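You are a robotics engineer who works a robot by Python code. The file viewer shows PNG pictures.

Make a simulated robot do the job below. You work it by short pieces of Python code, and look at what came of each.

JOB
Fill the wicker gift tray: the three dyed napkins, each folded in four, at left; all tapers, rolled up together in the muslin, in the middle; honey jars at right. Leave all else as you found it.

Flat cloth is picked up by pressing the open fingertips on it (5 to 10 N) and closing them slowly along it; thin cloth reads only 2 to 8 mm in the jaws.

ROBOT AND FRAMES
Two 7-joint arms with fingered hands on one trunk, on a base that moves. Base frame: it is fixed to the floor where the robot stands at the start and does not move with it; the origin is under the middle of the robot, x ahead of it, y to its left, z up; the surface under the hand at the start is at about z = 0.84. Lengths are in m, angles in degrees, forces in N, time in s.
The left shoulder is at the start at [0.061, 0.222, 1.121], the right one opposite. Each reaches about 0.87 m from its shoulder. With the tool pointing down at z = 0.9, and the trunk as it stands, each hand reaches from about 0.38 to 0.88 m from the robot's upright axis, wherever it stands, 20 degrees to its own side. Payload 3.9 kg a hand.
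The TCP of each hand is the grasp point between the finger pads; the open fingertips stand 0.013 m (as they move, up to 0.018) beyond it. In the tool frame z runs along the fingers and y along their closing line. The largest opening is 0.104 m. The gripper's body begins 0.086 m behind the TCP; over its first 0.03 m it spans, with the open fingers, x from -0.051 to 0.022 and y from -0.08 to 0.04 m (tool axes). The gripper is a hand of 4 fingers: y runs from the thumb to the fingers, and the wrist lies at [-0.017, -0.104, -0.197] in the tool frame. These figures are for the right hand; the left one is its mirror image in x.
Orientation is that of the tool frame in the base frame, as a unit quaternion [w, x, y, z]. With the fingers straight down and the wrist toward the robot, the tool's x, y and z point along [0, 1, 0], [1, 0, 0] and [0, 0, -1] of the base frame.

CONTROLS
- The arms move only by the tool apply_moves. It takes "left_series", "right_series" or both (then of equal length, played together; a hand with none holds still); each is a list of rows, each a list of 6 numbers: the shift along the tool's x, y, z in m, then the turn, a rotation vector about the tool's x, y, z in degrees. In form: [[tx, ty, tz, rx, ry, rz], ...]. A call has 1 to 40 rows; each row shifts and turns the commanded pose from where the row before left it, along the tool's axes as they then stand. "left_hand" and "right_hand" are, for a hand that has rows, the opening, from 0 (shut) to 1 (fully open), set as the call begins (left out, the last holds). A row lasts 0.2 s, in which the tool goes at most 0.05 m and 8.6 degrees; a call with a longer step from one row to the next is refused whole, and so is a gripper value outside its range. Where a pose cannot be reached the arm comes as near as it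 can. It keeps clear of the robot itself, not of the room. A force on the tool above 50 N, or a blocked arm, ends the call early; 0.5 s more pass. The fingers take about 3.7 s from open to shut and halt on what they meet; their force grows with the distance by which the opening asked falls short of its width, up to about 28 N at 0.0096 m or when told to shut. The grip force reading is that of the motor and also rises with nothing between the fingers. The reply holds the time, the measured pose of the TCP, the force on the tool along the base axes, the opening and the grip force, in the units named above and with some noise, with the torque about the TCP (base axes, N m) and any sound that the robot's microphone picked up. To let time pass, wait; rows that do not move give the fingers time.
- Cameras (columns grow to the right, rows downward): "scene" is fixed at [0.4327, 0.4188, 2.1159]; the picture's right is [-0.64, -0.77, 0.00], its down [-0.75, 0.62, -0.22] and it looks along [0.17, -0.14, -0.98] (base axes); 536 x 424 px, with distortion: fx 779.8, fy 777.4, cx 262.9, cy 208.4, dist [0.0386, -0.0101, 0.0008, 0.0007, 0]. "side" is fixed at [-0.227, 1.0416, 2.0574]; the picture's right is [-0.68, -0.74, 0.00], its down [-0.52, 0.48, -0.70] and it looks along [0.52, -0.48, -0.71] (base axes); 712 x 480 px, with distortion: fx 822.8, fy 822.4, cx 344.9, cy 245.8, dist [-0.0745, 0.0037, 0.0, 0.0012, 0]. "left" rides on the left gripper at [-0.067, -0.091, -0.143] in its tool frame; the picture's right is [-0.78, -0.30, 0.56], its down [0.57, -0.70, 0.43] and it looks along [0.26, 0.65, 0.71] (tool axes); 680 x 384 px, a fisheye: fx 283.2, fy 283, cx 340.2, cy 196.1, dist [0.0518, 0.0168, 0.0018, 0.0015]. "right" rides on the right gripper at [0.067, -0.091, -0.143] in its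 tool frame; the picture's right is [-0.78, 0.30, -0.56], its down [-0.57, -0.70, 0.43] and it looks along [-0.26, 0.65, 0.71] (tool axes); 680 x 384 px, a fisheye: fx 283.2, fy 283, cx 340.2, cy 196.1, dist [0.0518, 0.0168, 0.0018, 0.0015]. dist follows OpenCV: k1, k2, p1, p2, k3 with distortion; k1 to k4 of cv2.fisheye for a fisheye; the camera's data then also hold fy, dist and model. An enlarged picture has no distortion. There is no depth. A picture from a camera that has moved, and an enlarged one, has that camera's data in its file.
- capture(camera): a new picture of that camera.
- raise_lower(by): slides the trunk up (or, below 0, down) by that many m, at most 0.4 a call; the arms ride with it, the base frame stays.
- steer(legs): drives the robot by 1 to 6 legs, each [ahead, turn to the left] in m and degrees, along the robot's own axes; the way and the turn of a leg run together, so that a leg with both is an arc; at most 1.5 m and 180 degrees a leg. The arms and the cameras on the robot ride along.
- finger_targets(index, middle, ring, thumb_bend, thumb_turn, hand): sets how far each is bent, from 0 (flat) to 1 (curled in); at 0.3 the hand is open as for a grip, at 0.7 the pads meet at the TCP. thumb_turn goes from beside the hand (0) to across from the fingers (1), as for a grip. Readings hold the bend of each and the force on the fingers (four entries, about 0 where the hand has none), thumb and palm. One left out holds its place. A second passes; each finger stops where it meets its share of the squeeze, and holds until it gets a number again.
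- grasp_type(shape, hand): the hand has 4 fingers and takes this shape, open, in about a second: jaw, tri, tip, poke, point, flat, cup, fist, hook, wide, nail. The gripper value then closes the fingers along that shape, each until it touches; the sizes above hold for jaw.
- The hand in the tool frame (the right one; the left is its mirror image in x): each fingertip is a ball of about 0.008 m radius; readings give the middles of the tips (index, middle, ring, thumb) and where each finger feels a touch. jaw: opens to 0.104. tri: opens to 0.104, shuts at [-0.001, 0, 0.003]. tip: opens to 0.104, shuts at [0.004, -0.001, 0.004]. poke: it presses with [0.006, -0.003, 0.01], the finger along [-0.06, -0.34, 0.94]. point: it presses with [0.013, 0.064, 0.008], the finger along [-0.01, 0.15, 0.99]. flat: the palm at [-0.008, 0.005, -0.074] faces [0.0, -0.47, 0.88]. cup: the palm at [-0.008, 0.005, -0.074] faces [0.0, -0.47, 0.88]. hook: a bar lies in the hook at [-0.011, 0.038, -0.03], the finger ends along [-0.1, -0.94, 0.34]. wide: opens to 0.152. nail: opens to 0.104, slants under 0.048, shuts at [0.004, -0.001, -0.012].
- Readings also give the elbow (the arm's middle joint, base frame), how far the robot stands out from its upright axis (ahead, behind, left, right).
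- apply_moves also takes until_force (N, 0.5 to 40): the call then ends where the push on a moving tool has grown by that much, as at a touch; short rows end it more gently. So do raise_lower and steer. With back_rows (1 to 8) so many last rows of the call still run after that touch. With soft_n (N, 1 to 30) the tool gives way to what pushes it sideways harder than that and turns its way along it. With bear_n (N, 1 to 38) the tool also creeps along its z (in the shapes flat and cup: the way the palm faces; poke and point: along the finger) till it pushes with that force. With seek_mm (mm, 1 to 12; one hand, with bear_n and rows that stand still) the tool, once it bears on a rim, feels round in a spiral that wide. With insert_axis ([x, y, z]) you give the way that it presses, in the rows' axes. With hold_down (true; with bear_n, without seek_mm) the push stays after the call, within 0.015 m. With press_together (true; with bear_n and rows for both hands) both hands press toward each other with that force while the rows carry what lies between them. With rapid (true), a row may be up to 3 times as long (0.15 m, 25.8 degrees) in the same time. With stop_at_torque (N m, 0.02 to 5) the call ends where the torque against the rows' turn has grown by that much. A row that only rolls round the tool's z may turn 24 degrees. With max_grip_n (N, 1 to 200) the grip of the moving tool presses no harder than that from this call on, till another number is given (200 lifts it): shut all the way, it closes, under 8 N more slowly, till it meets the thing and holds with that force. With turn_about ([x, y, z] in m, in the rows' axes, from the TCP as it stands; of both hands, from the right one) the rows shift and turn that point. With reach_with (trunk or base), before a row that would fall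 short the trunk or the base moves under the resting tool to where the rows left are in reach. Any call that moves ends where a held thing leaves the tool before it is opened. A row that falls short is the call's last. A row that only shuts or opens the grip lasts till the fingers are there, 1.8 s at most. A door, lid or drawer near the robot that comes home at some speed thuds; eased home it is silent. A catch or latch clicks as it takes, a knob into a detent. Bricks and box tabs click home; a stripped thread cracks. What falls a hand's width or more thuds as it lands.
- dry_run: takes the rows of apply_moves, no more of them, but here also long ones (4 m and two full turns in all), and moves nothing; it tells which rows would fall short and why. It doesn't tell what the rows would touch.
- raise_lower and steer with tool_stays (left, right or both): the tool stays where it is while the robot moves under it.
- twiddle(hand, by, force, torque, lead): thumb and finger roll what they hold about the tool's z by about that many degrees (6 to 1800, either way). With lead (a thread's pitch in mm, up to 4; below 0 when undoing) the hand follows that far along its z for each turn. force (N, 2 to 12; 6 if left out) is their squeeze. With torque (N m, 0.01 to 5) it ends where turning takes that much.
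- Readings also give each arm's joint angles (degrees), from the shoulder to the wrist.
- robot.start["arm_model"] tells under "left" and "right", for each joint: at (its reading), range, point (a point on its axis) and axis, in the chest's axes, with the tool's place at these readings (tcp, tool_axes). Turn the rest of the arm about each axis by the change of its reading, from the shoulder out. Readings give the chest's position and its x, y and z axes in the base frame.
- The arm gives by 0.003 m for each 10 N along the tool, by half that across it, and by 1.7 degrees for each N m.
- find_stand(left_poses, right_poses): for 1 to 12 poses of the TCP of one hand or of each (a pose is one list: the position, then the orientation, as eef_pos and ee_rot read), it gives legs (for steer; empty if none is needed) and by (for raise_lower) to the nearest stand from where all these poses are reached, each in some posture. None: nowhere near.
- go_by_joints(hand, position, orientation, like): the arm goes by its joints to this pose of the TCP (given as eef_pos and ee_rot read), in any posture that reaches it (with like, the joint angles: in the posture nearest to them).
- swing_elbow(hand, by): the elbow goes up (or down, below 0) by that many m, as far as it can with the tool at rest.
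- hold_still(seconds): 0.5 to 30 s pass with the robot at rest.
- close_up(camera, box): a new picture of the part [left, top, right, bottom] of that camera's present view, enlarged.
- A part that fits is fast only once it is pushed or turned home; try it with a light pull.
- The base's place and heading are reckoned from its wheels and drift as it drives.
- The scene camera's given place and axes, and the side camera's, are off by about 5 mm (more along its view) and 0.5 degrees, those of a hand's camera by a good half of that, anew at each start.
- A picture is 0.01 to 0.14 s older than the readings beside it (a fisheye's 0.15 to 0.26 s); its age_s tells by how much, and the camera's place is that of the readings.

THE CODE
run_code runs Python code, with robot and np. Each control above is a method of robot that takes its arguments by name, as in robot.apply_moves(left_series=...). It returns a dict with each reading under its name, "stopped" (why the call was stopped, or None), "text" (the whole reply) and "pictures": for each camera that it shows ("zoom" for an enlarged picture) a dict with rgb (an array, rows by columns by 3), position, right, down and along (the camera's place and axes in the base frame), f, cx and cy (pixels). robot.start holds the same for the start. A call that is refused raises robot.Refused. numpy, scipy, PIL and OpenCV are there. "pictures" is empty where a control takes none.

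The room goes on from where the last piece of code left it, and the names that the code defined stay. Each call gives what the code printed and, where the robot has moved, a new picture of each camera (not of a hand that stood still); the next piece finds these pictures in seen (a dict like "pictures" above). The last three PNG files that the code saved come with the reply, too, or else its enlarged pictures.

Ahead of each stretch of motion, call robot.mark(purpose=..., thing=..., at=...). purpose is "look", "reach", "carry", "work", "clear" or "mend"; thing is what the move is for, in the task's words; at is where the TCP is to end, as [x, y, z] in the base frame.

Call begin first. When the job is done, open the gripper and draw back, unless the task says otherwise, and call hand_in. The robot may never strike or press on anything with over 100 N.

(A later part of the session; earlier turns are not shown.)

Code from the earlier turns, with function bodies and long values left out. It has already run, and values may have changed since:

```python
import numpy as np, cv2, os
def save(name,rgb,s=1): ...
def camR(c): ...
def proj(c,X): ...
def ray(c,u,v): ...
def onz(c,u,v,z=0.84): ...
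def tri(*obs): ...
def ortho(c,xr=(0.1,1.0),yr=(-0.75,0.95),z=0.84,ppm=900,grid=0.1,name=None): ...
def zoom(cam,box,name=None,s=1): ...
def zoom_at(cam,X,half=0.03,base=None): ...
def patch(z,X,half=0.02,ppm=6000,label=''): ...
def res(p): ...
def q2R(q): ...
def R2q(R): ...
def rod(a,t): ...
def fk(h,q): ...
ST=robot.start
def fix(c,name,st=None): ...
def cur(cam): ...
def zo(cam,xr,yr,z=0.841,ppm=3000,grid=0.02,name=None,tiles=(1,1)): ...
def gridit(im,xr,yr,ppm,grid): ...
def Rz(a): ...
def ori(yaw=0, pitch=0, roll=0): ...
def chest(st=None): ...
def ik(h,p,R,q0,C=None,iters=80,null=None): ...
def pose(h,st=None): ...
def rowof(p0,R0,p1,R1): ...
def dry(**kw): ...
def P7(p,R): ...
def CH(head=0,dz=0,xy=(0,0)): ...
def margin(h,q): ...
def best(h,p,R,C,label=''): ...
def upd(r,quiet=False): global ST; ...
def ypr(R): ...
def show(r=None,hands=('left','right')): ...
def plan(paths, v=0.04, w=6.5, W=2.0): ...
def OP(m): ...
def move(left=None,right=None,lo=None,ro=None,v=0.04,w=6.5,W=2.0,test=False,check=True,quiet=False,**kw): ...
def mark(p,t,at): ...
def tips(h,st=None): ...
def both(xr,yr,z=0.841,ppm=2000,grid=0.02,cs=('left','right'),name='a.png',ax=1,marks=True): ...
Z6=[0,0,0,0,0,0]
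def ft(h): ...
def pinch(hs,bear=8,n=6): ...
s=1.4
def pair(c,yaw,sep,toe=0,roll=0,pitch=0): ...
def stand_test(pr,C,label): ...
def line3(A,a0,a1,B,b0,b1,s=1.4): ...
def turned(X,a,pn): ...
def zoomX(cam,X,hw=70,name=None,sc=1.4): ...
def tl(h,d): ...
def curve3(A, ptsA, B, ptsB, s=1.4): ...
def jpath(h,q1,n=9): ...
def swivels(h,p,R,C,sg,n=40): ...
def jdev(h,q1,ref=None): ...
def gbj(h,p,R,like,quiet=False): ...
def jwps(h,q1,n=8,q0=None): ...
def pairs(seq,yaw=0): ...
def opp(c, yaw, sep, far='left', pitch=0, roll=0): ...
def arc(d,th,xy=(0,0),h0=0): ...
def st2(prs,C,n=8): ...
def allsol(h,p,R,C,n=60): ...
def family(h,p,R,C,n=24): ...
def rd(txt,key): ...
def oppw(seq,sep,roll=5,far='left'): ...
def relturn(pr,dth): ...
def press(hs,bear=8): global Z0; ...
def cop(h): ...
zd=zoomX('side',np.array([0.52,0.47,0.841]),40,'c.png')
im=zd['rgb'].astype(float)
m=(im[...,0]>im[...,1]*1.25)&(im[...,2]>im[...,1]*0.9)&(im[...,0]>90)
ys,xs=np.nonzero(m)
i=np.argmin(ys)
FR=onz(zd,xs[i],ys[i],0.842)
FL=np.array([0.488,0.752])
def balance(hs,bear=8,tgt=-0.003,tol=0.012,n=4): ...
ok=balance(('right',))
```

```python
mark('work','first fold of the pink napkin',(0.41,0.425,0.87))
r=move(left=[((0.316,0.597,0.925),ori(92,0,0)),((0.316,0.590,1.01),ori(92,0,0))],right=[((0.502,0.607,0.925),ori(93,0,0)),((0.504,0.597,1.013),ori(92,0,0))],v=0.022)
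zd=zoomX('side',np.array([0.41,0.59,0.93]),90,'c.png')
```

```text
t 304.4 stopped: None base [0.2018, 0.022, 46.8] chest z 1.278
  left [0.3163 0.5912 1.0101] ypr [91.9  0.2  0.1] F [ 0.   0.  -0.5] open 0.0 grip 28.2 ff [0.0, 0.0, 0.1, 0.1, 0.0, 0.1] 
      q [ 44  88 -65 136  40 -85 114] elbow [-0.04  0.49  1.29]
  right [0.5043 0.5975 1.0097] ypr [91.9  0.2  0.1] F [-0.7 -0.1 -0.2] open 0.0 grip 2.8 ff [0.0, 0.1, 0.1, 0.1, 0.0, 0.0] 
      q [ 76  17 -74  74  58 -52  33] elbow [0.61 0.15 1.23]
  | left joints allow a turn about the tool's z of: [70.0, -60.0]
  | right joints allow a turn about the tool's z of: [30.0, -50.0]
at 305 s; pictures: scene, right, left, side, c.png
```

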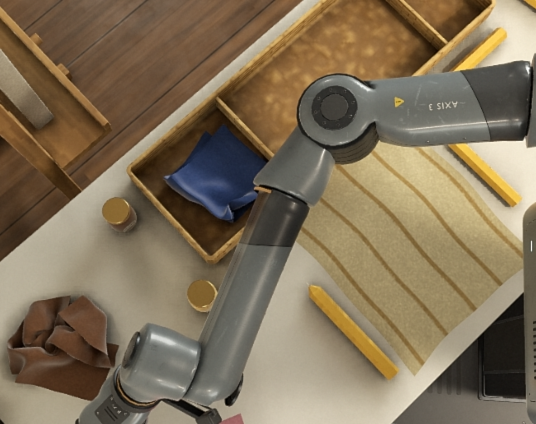

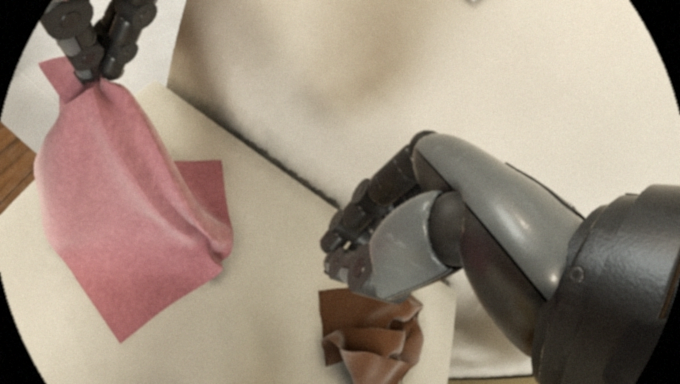

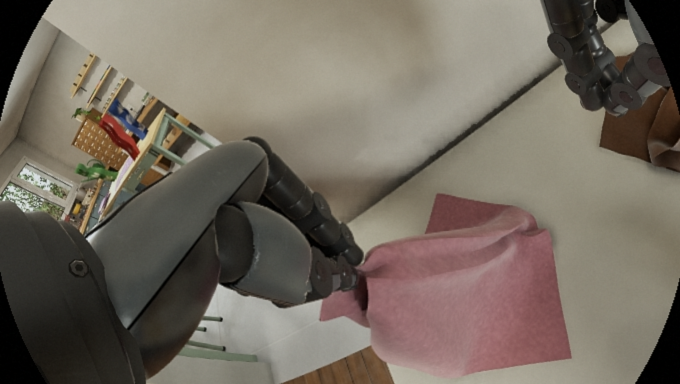

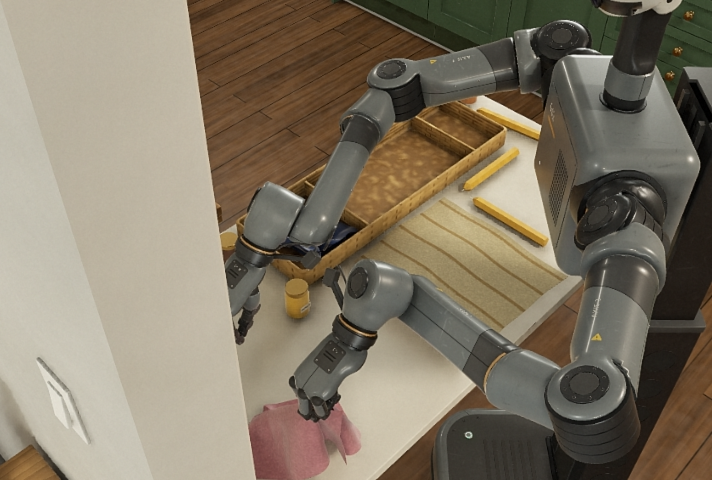

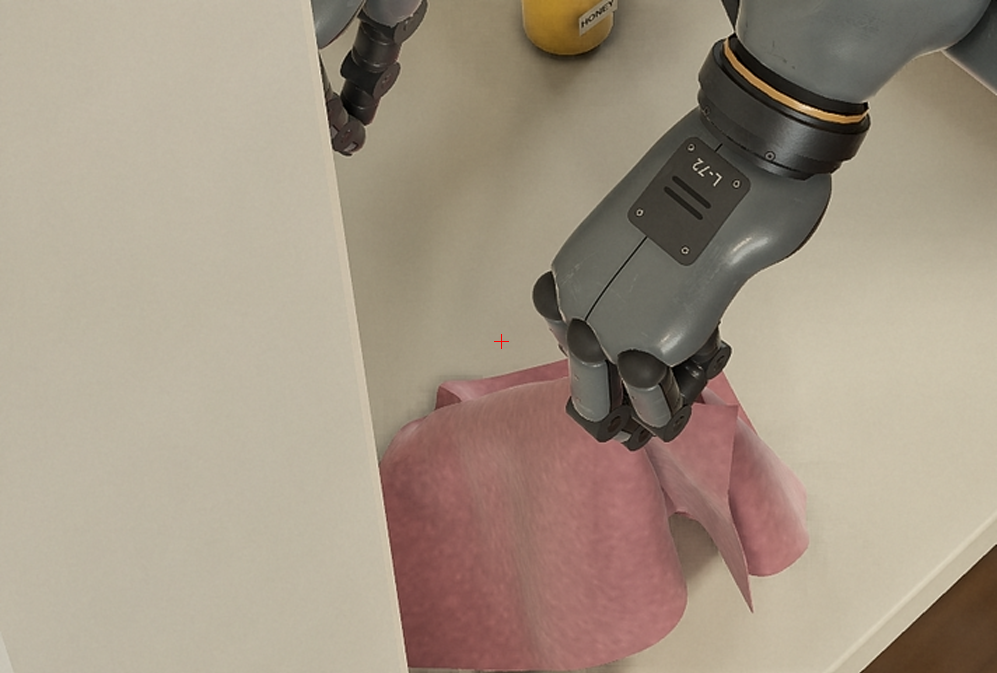

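```python
zr=zoomX('right',np.array([0.43,0.61,0.86]),80,'a.png'); zl=zoomX('left',np.array([0.43,0.61,0.86]),100,'b.png')
```

```text
at 305 s; pictures: a.png, b.png
```

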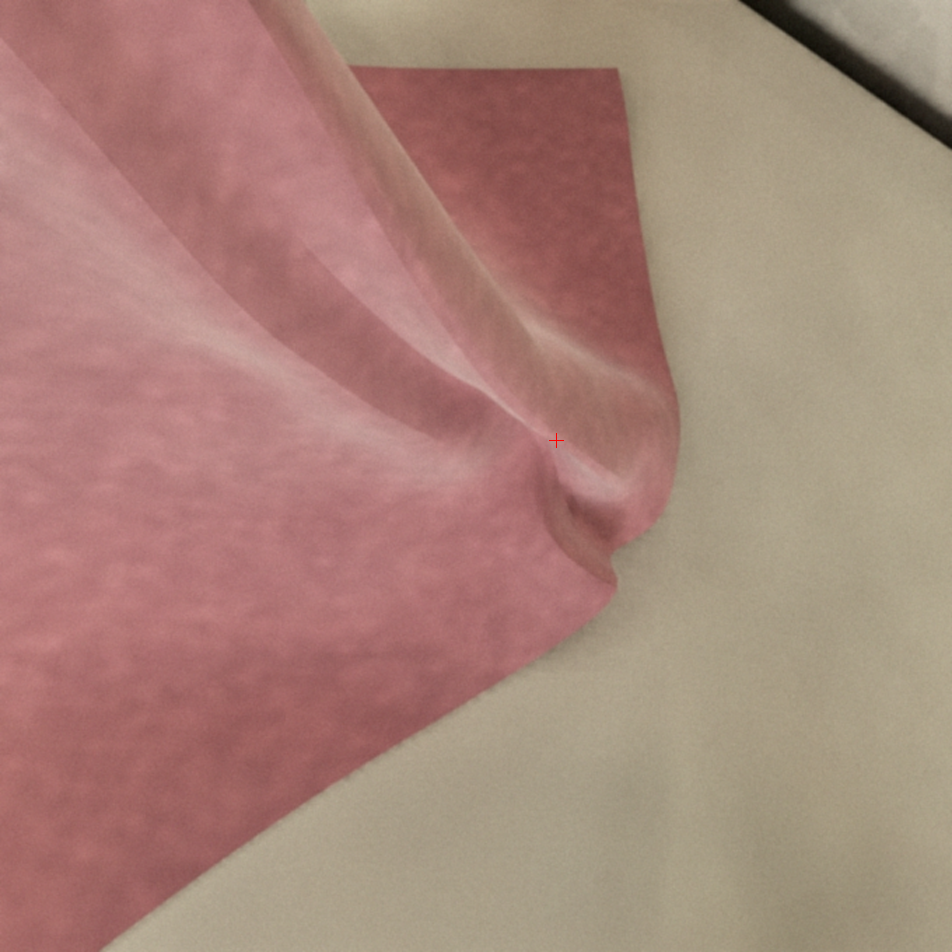

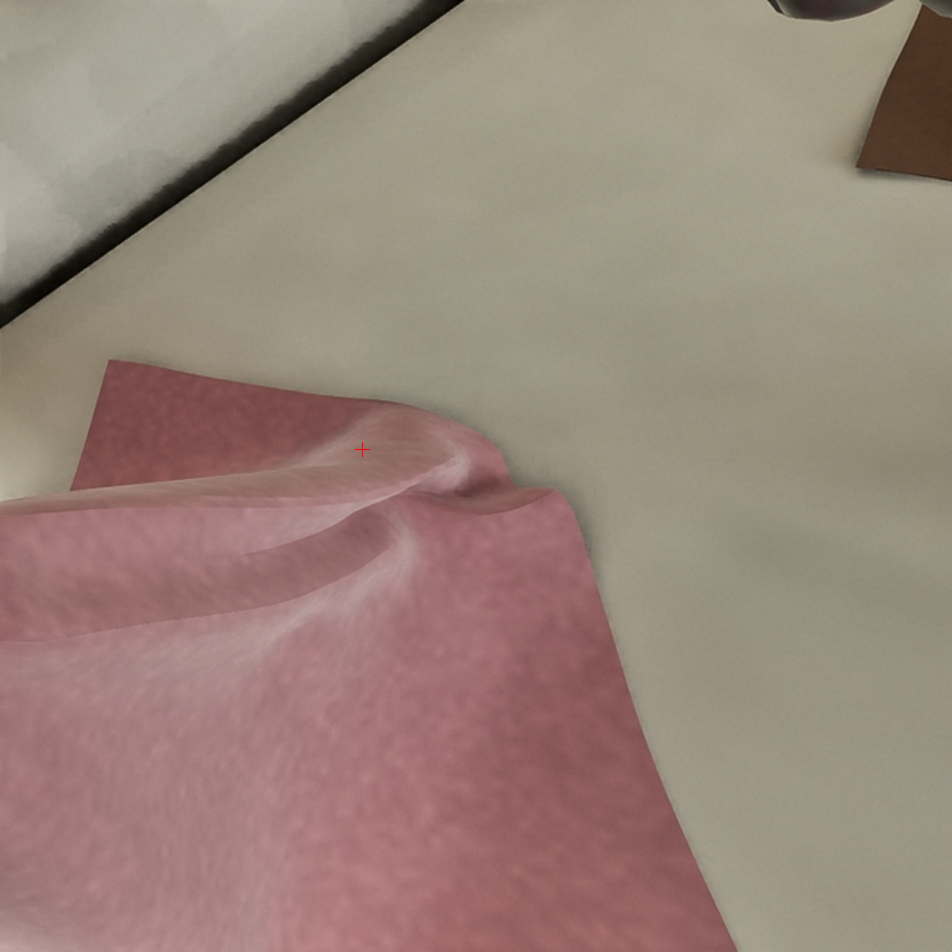

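```python
print('FL',tri((zl,109/s,360/s),(zr,619/s,68/s)))
print('pinch mark',tri((zl,410/s,490/s),(zr,535/s,432/s)))
print('bump',tri((zl,468/s,462/s),(zr,628/s,485/s)))
print('edge valley',tri((zl,511/s,483/s),(zr,612/s,551/s)))
print('edge crest R',tri((zl,558/s,491/s),(zr,617/s,582/s)))
print('edge L',tri((zl,400/s,403/s),(zr,676/s,395/s)))
Lc=cur('left');Rc_=cur('right')
print('FR',tri((Lc,571,359),(Rc_,121,343)))
for r_ in curve3(zl,[(400,490),(300,507),(200,508),(100,510),(10,514)],zr,[(535,432),(470,350),(400,255),(330,130),(248,0)]): print(r_)
```

```text
FL (array([0.3867, 0.6788, 0.8771]), [0.0063, 0.0063])
pinch mark (array([0.4266, 0.5846, 0.9102]), [0.0062, 0.0062])
bump (array([0.4447, 0.5909, 0.8918]), [0.0075, 0.0075])
edge valley (array([0.4511, 0.585 , 0.876 ]), [0.0062, 0.0062])
edge crest R (array([0.4542, 0.5753, 0.8913]), [0.0068, 0.0068])
edge L (array([0.4418, 0.6108, 0.8946]), [0.007, 0.007])
FR (array([0.4153, 0.4712, 0.8646]), [0.0065, 0.0065])
(array([0.4262, 0.5884, 0.9003]), [0.0059, 0.0059])
(array([0.417 , 0.6623, 0.6997]), [0.0044, 0.0044])
(array([0.378 , 0.6911, 0.6705]), [0.0007, 0.0007])
(array([0.3451, 0.6705, 0.7771]), [0.0005, 0.0005])
(array([0.3147, 0.6767, 0.8046]), [0.0005, 0.0005])
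at 305 s; pictures: none, as the robot has not moved
```

```python
for n_,(a,b,z_) in dict(FL=((109,360),(619,68),0.842),mark=((410,490),(535,432),0.86),bump=((468,462),(628,485),0.853),valley=((511,483),(612,551),0.843),crestR=((558,491),(617,582),0.85),edgeL=((400,403),(676,395),0.848)).items():
    print(n_,'L',onz(zl,a[0]/s,a[1]/s,z_-0.005),'R',onz(zr,b[0]/s,b[1]/s,z_))
print('FR L',onz(Lc,571,359,0.837),'R',onz(Rc_,121,343,0.842))
both((0.22,0.60),(0.42,0.80),ppm=1500,cs=('left','right'))
```

```text
FL L [0.385  0.6959 0.837 ] R [0.3807 0.7095 0.842 ]
mark L [0.4333 0.595  0.855 ] R [0.4254 0.6091 0.86  ]
bump L [0.4511 0.5966 0.848 ] R [0.4479 0.6127 0.853 ]
valley L [0.4577 0.5889 0.838 ] R [0.4541 0.6018 0.843 ]
crestR L [0.4633 0.5797 0.845 ] R [0.4586 0.5945 0.85  ]
edgeL L [0.4498 0.6232 0.843 ] R [0.4444 0.6389 0.848 ]
FR L [0.4163 0.4609 0.837 ] R [0.4152 0.4754 0.842 ]
at 305 s; pictures: a.png
```

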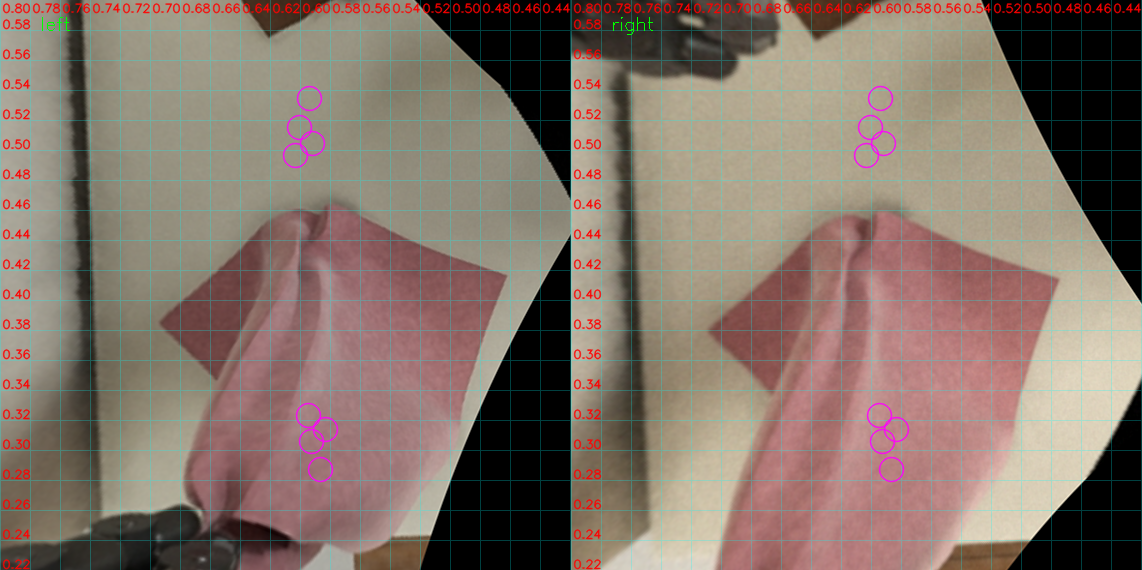

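```python
mark('mend','pink napkin: take the raised ridge with the right hand',(0.426,0.608,0.855))
r=move(left=[((0.285,0.592,0.975),None),((0.265,0.592,0.935),None),((0.262,0.592,0.925),None)],right=[((0.45,0.606,0.94),ori(94,0.2,0)),((0.426,0.608,0.895),None),((0.426,0.608,0.872),None,0.015)],ro=0.034,v=0.03)
zr=zoomX('right',pose('right')[0],80,'a.png'); zl=zoomX('left',pose('right')[0],80,'b.png')
```

```text
t 307.2 stopped: None base [0.2018, 0.022, 46.8] chest z 1.2793
  left [0.2621 0.5925 0.9244] ypr [92.1  0.3  0.1] F [ 0.   0.1 -0.4] open 0.0 grip 27.5 ff [0.0, 0.1, 0.0, 0.1, 0.0, 0.1] 
      q [ 32  90 -71 132  25 -74 119] elbow [-0.06  0.48  1.27]
  right [0.4264 0.607  0.8715] ypr [93.9  0.1 -0.1] F [-0.8  0.   0.3] open 0.0318 grip 0.1 ff [0.0, 0.0, 0.1, 0.0, 0.0, 0.0] 
      q [ 68  -1 -84  54  48 -40  37] elbow [0.53 0.18 1.16]
  | left joints allow a turn about the tool's z of: [60.0, -70.0]
  | right joints allow a turn about the tool's z of: [30.0, -20.0]
at 307 s; pictures: scene, right, left, side, a.png, b.png
```

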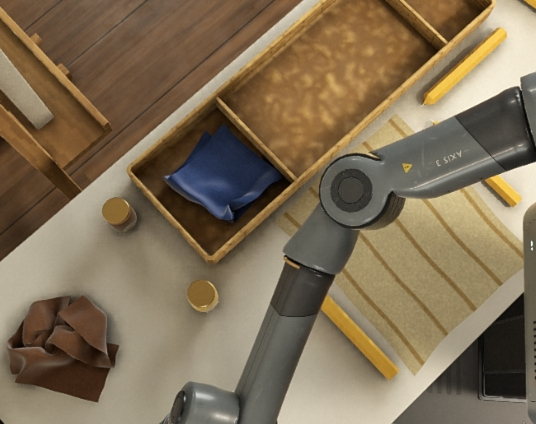

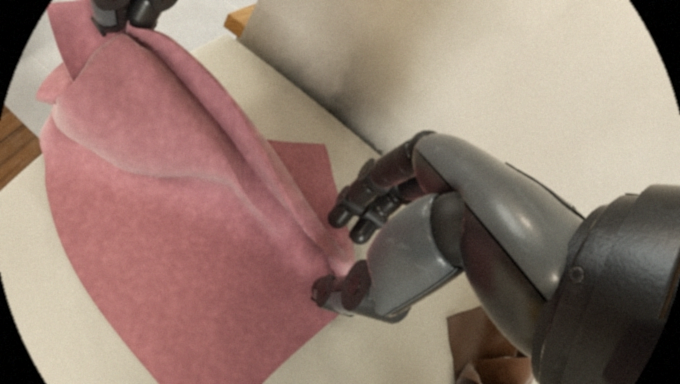

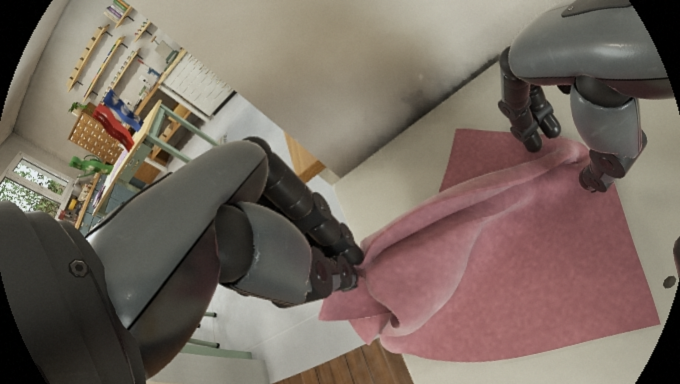

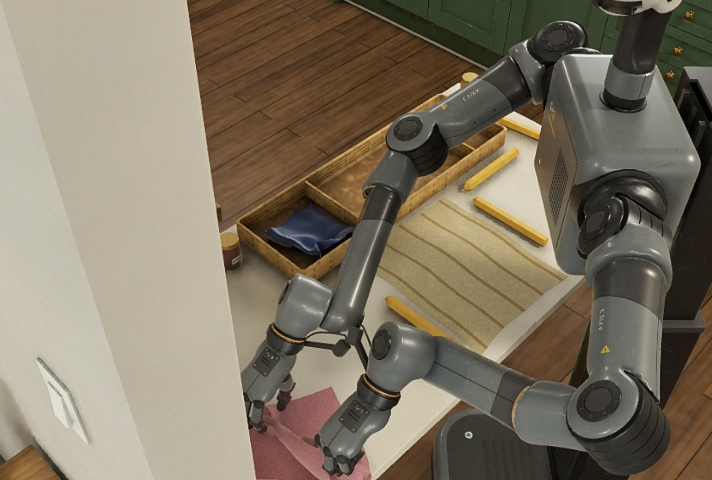

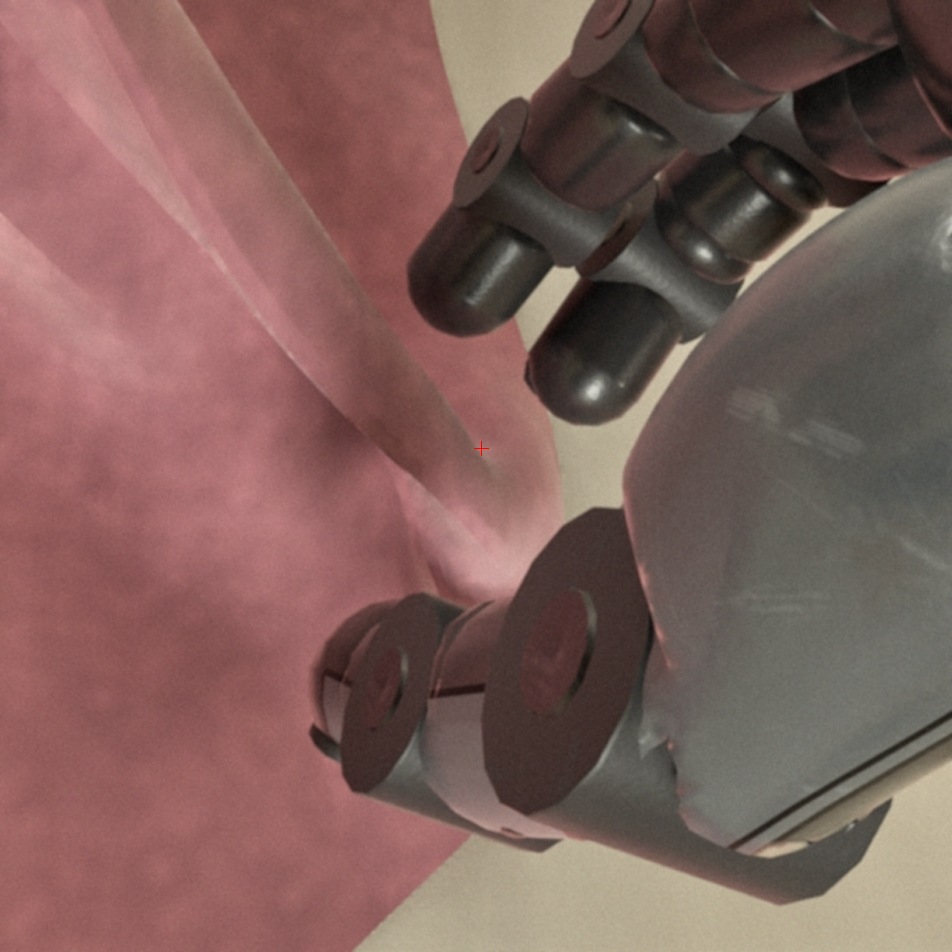

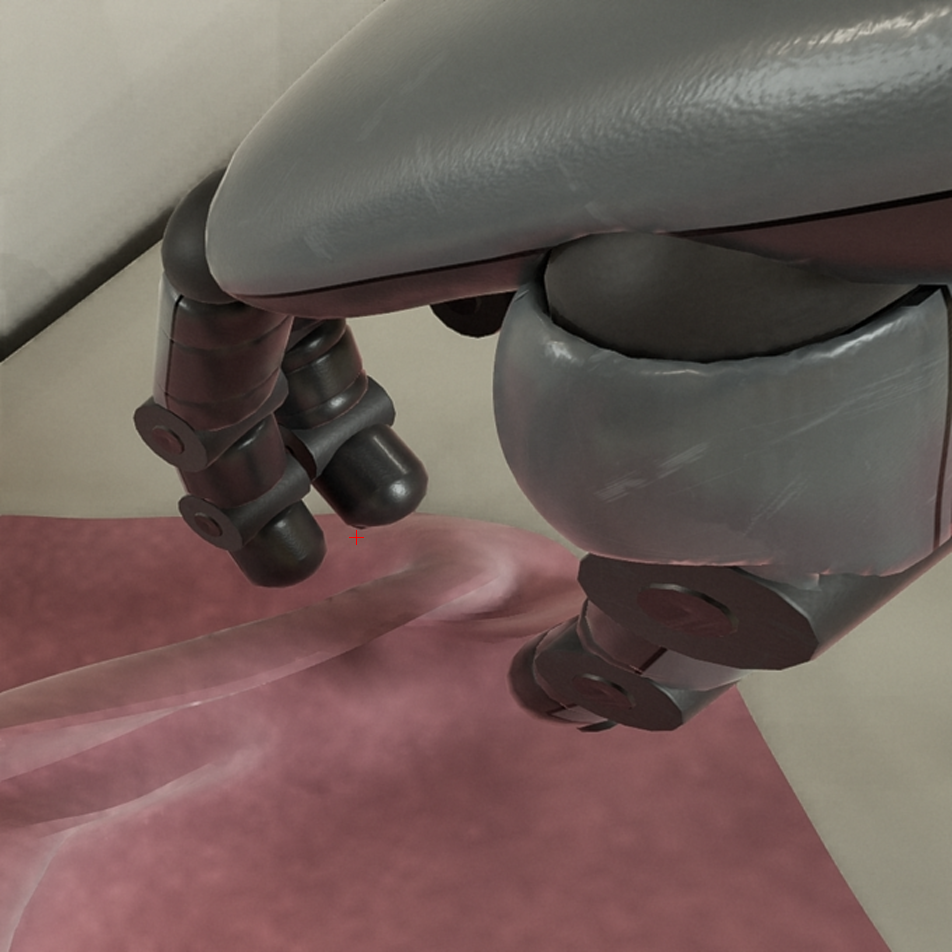

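```python
r=move(right=[((0.423,0.607,0.861),None)],v=0.012,quiet=True)
press(('right',)); ok=balance(('right',)); print(ok)
pinch(('right',))
zr=zoomX('right',pose('right')[0],80,'a.png')
r=move(right=[((0.423,0.607,0.89),ori(94,0,0))],v=0.012)
zr=zoomX('right',pose('right')[0],80,'b.png'); zl=zoomX('left',pose('right')[0],80,'c.png')
```

```text
cop {'right': -0.0082} [np.float64(0.0)]
True
t 313.1 stopped: None base [0.2018, 0.022, 46.8] chest z 1.279
  right [0.4227 0.6076 0.8541] ypr [93.9  0.  -0.1] F [-1.6 -1.7  7.5] open 0.0 grip 28.3 ff [0.0, 0.0, 0.1, 0.1, 0.4, 0.0] 
      q [ 69  -4 -89  50  51 -36  38] elbow [0.52 0.18 1.16]
  | right joints allow a turn about the tool's z of: [30.0, -10.0]
[[0.0067, 0.0038, 0.0045], [-0.0107, 0.0005, 0.0034], [-0.0297, -0.0053, -0.0641], [0.0004, -0.0088, 0.0031]]
t 314.4 stopped: None base [0.2018, 0.022, 46.8] chest z 1.2784
  right [0.423  0.607  0.8856] ypr [94.4  0.1 -0.2] F [-0.5 -0.2 -0.3] open 0.0 grip 28.2 ff [0.0, 0.0, 0.1, 0.0, 0.0, 0.1] 
      q [ 73   1 -90  58  53 -38  42] elbow [0.54 0.18 1.19]
  | right joints allow a turn about the tool's z of: [20.0, -10.0]
at 315 s; pictures: scene, right, side, a.png, b.png, c.png
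```

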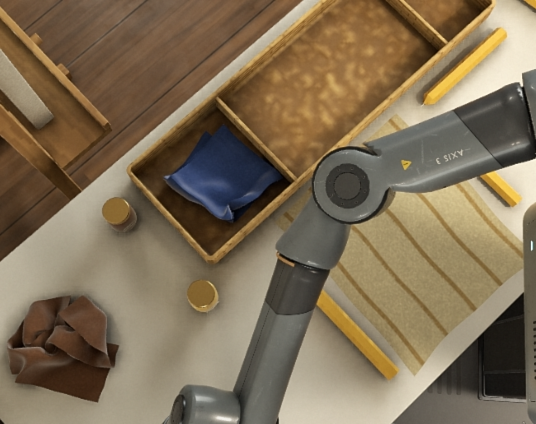

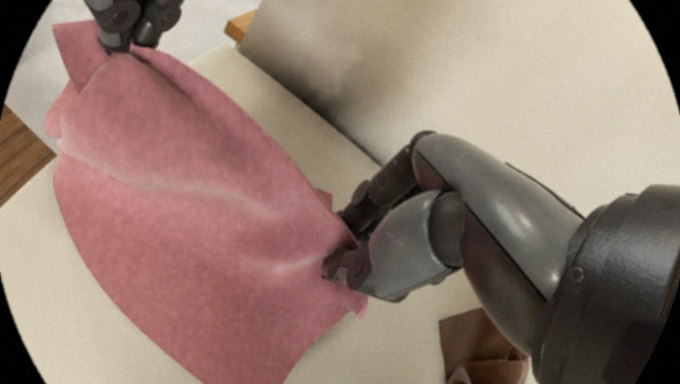

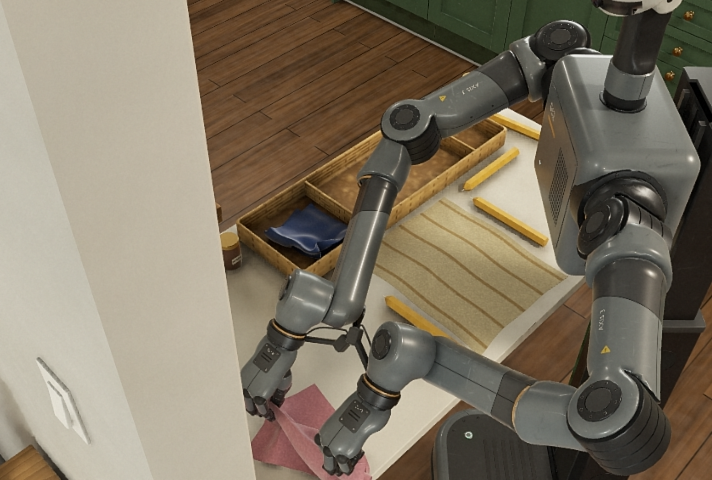

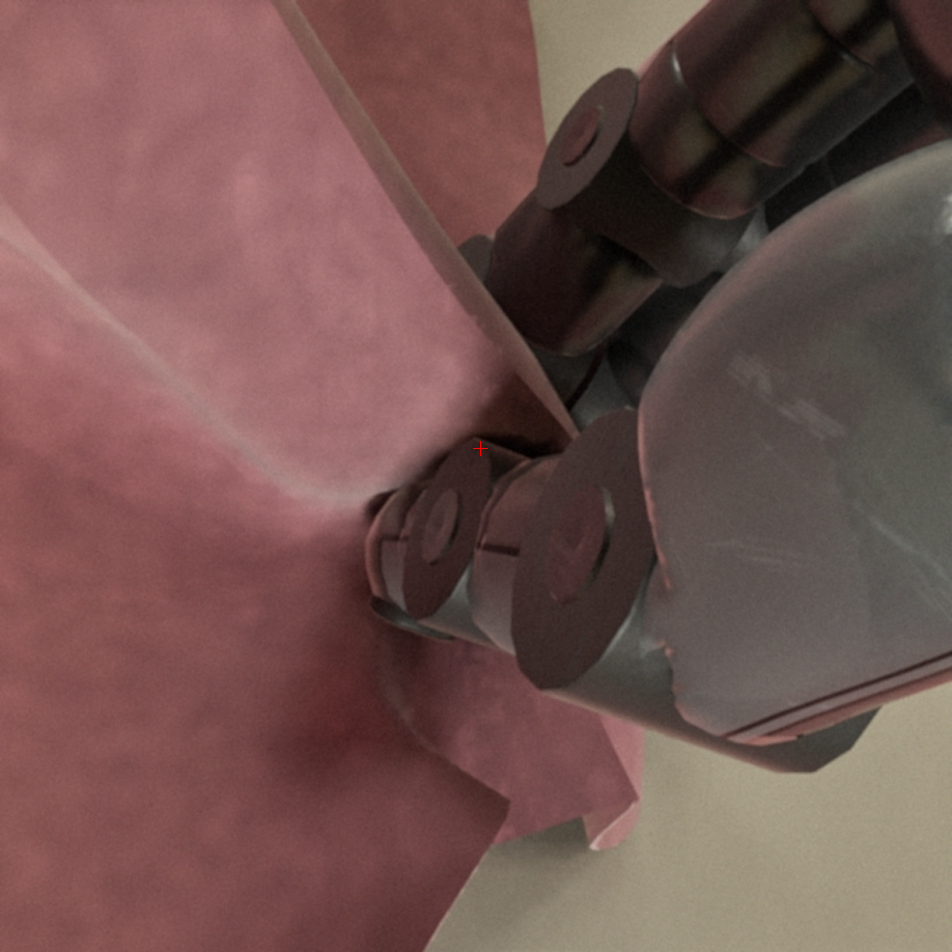

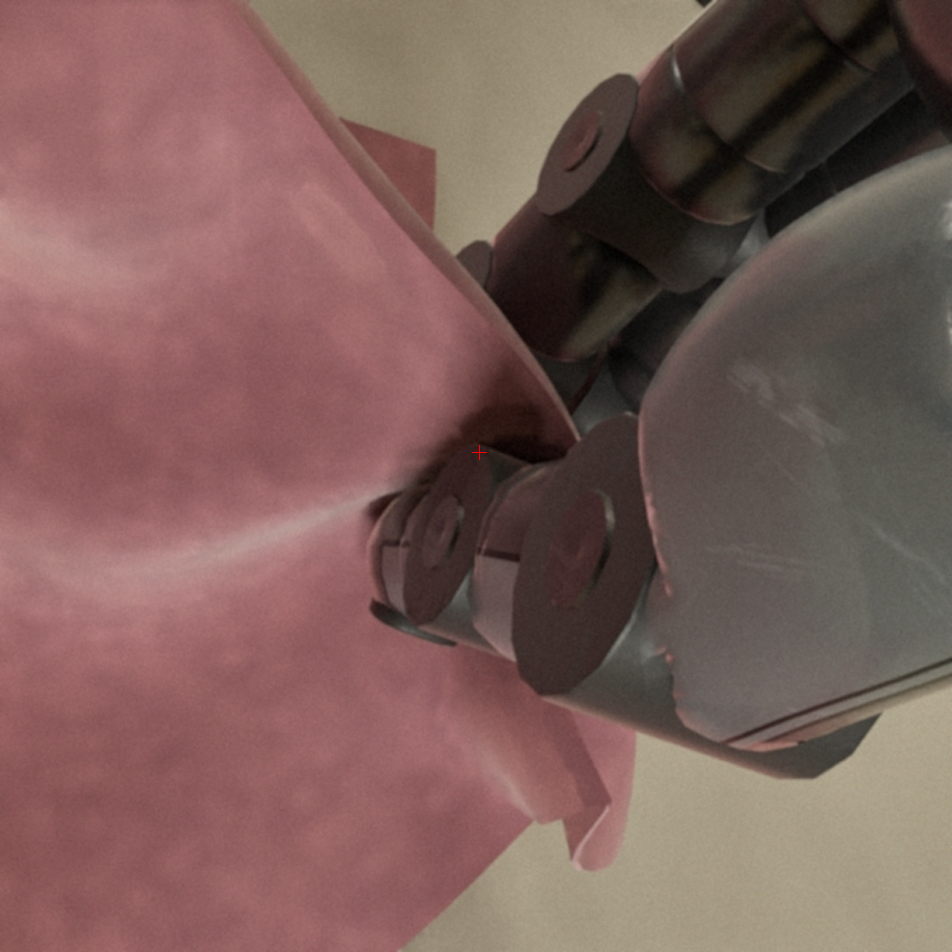

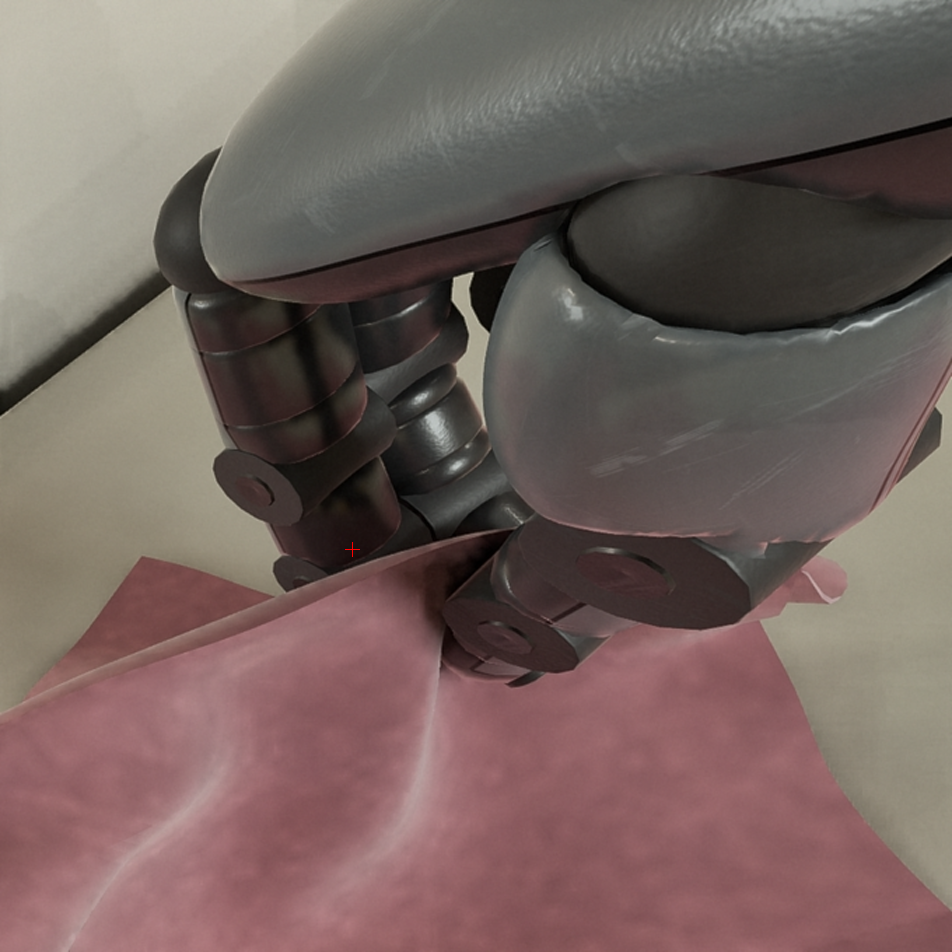

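```python
mark('work','first fold of the pink napkin',(0.41,0.425,0.87))
r=move(left=[((0.285,0.592,0.965),ori(92,0,0)),((0.316,0.590,1.008),ori(92,0,0))],right=[((0.458,0.603,0.95),ori(93,0,0)),((0.503,0.597,1.003),ori(92,0,0))],v=0.022)
zd=zoomX('side',np.array([0.41,0.59,0.93]),90,'c.png')
```

```text
t 316.8 stopped: None base [0.2018, 0.022, 46.8] chest z 1.2789
  left [0.3171 0.5896 1.0086] ypr [91.9 -0.3 -0. ] F [ 2.5  0.2 -0.4] open 0.0 grip 28.2 ff [0.1, 0.0, 0.0, 0.0, 0.0, 0.0] 
      q [ 42  86 -63 136  38 -86 114] elbow [-0.04  0.49  1.28]
  right [0.5022 0.5965 1.0027] ypr [91.9 -0.1  0.3] F [-3.3 -0.3 -0.4] open 0.0 grip 27.9 ff [0.0, 0.0, 0.1, 0.1, 0.0, 0.0] 
      q [ 80  18 -82  75  62 -47  38] elbow [0.61 0.15 1.25]
  | left joints allow a turn about the tool's z of: [70.0, -60.0]
  | right joints allow a turn about the tool's z of: [30.0, -50.0]
at 318 s; pictures: scene, right, left, side, c.png
```

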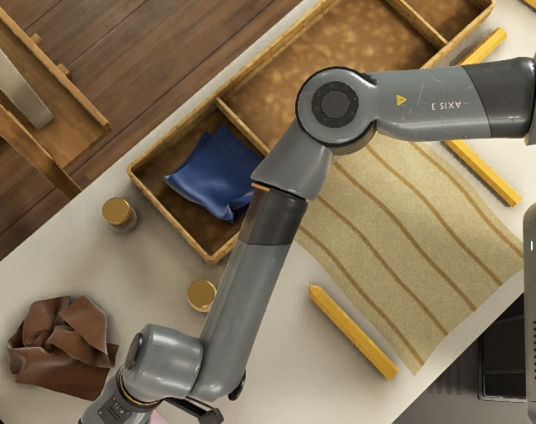

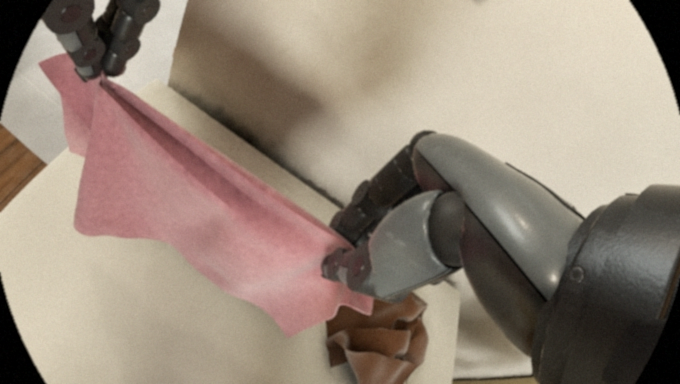

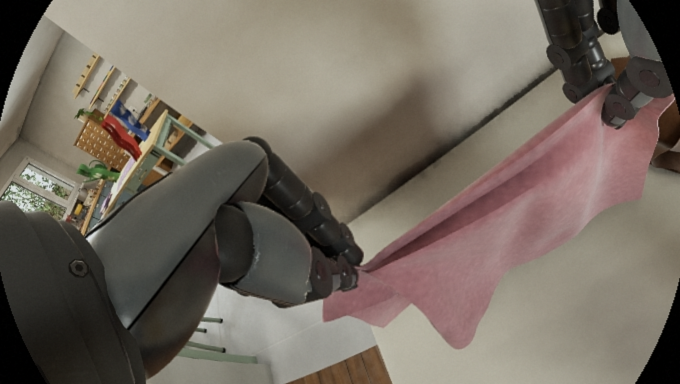

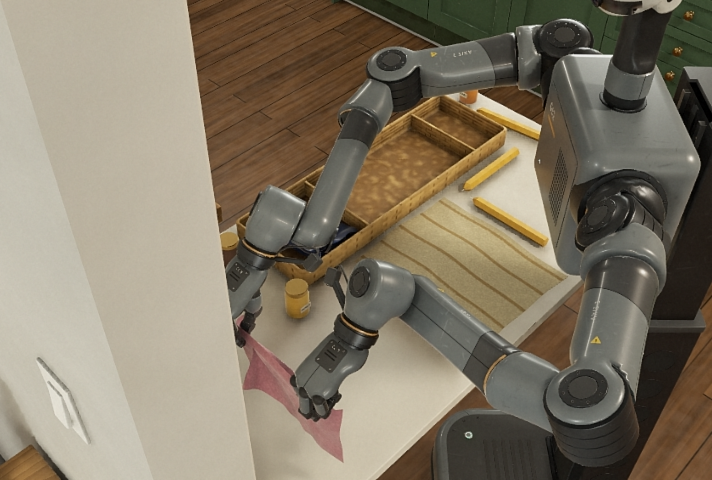

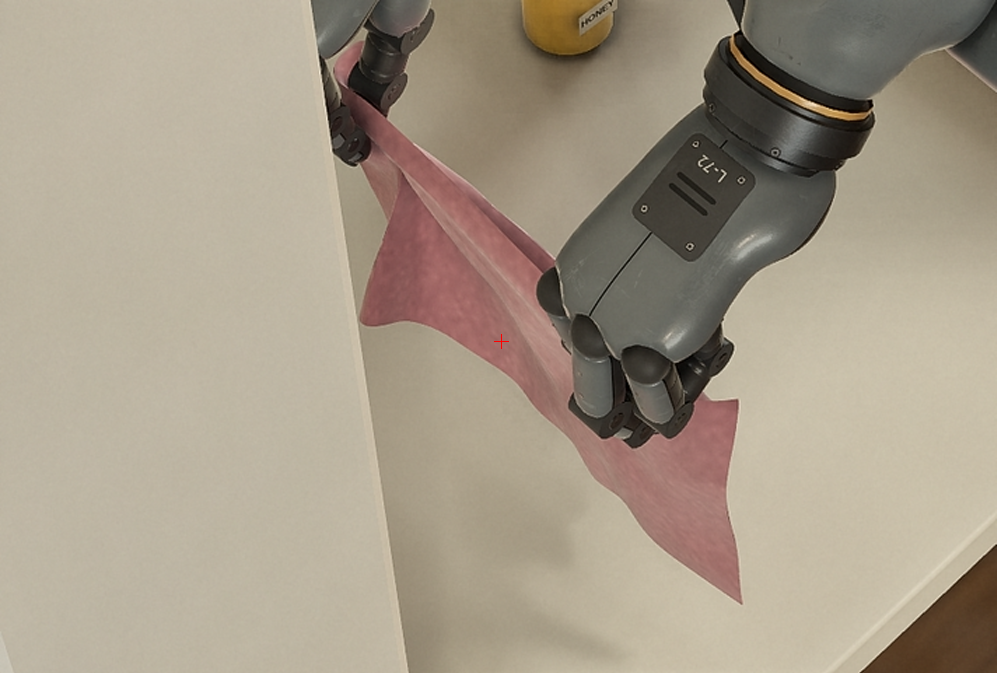

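```python
def pk(y,z,pt,dz=0.0,sep=0.184,x=0.41,v=None):
    a=((x-sep/2,y-0.0035,z-0.003),ori(92,pt,0)); b=((x+sep/2,y+0.0035,z-dz),ori(92,pt,0)); return a,b
W=[pk(0.575,0.985,0,0.006),pk(0.53,0.95,-8,0.005),pk(0.475,0.905,-18,0.003),pk(0.43,0.872,-27,0.0)]
r=move(left=[w[0] for w in W],right=[w[1] for w in W],v=0.018)
zd=zoomX('side',np.array([0.41,0.49,0.86]),90,'c.png')
both((0.22,0.60),(0.34,0.64),ppm=1500,cs=('left','right','side'))
```

```text
t 321.4 stopped: None base [0.2018, 0.022, 46.8] chest z 1.2783
  left [0.3172 0.4256 0.8684] ypr [ 92.2 -26.8  -0.2] F [ 3.4 -0.4  0.5] open 0.0 grip 28.1 ff [0.0, 0.0, 0.2, 0.0, 0.0, 0.0] 
      q [  12   44  -80  118  -34 -114  121] elbow [0.   0.39 1.06]
  right [0.5037 0.4331 0.8717] ypr [ 92.2 -26.8  -0.2] F [-2.9 -0.1 -0.4] open 0.0 grip 27.8 ff [0.0, 0.1, 0.0, 0.0, 0.0, 0.0] 
      q [ 26  38 -70 100 -22 -22  68] elbow [ 0.61 -0.08  1.07]
  | left joints allow a turn about the tool's z of: [360.0, -40.0]
  | right joints allow a turn about the tool's z of: [30.0, -250.0]
at 321 s; pictures: scene, right, left, side, c.png, a.png
```

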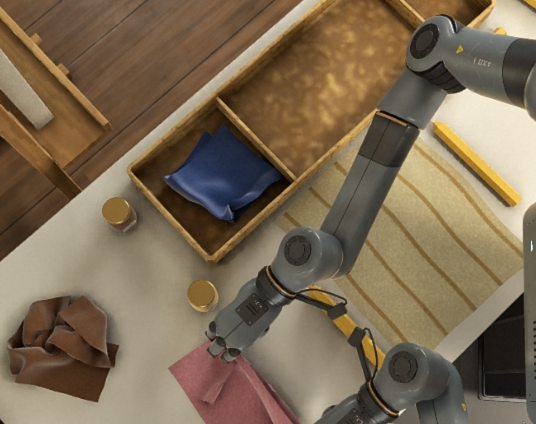

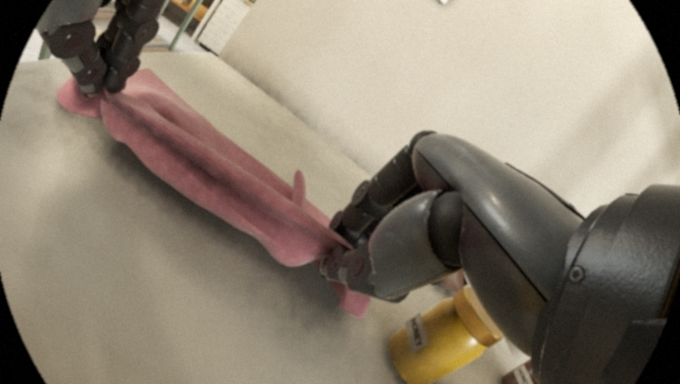

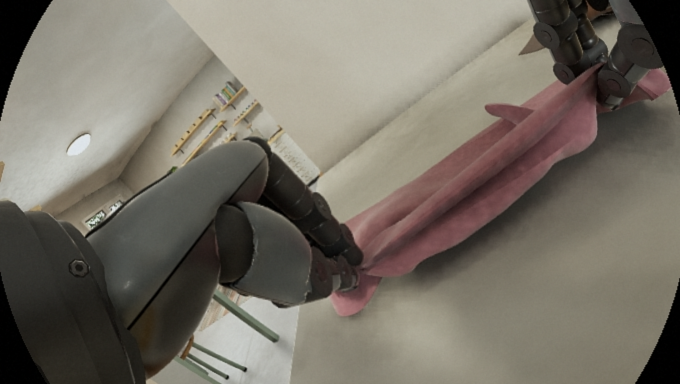

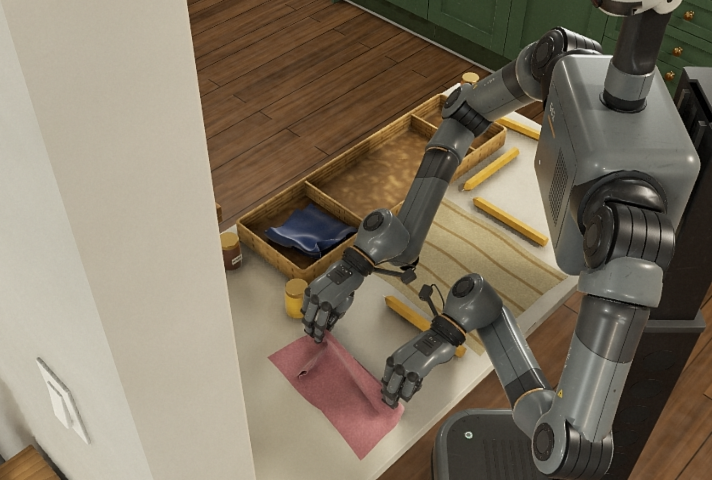

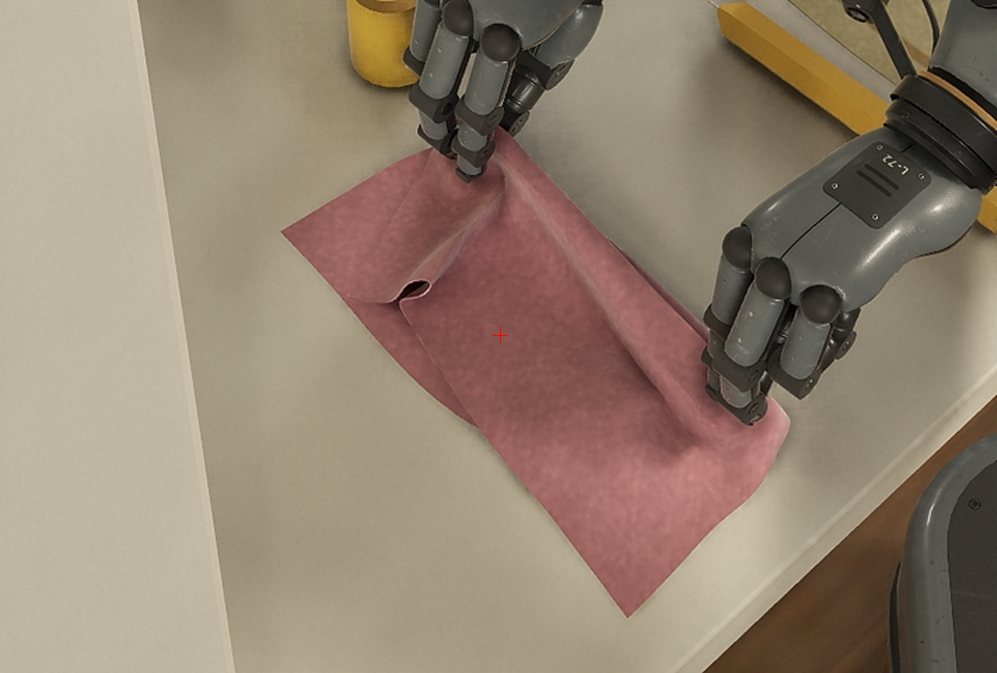

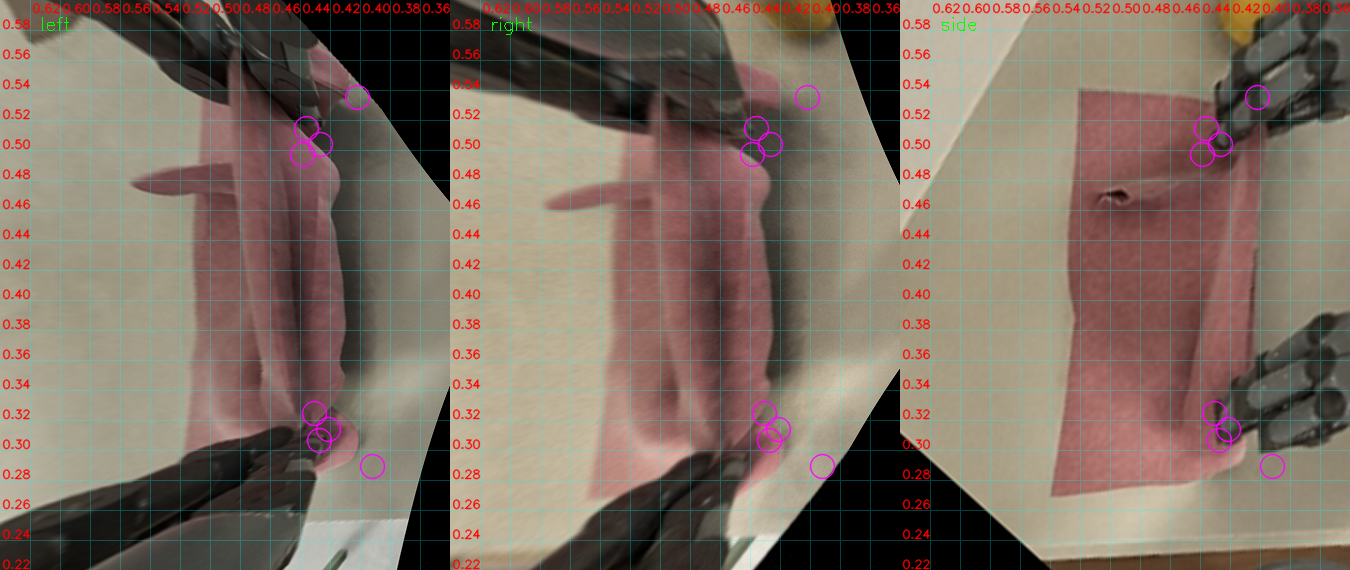

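```python
W=[pk(0.422,0.867,-22,0.0,sep=0.182)]
r=move(left=[w[0] for w in W],right=[w[1] for w in W],v=0.01,w=3,quiet=True)
mark('clear','pink napkin',(0.41,0.42,0.95))
r=upd(robot.apply_moves(left_series=[Z6]*3,right_series=[Z6]*3,left_hand=OP(0.018),right_hand=OP(0.018)),True)
W=[pk(0.398,0.868,-12,0.0),pk(0.395,0.90,-6,0.0),pk(0.43,0.96,0,0.0)]
r=move(left=[W[0][0]+(0.008,),W[1][0],W[2][0]],right=[W[0][1]+(0.008,),W[1][1],W[2][1]],v=0.025)
zd=zoomX('side',np.array([0.41,0.49,0.86]),90,'c.png')
both((0.22,0.60),(0.34,0.64),ppm=1500,cs=('left','right','side'))
```

```text
t 326.6 stopped: None base [0.2018, 0.022, 46.8] chest z 1.2791
  left [0.3173 0.4261 0.9573] ypr [91.8  0.2  0.1] F [-0.3  0.  -0.5] open 0.0192 grip 0.1 ff [0.1, 0.0, 0.0, 0.1, 0.1, 0.1] 
      q [  -8   26  -42  138  -25 -112   80] elbow [-0.01  0.29  1.01]
  right [0.5021 0.4335 0.9602] ypr [92.1  0.1 -0.1] F [-0.7  0.  -0.2] open 0.0183 grip 0.0 ff [0.0, 0.0, 0.0, 0.0, 0.0, 0.1] 
      q [ 66  44 -85 114  39 -50  54] elbow [0.69 0.03 1.22]
  | left joints allow a turn about the tool's z of: [20.0, -30.0]
  | right joints allow a turn about the tool's z of: [30.0, -200.0]
at 327 s; pictures: scene, right, left, side, c.png, a.png
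```

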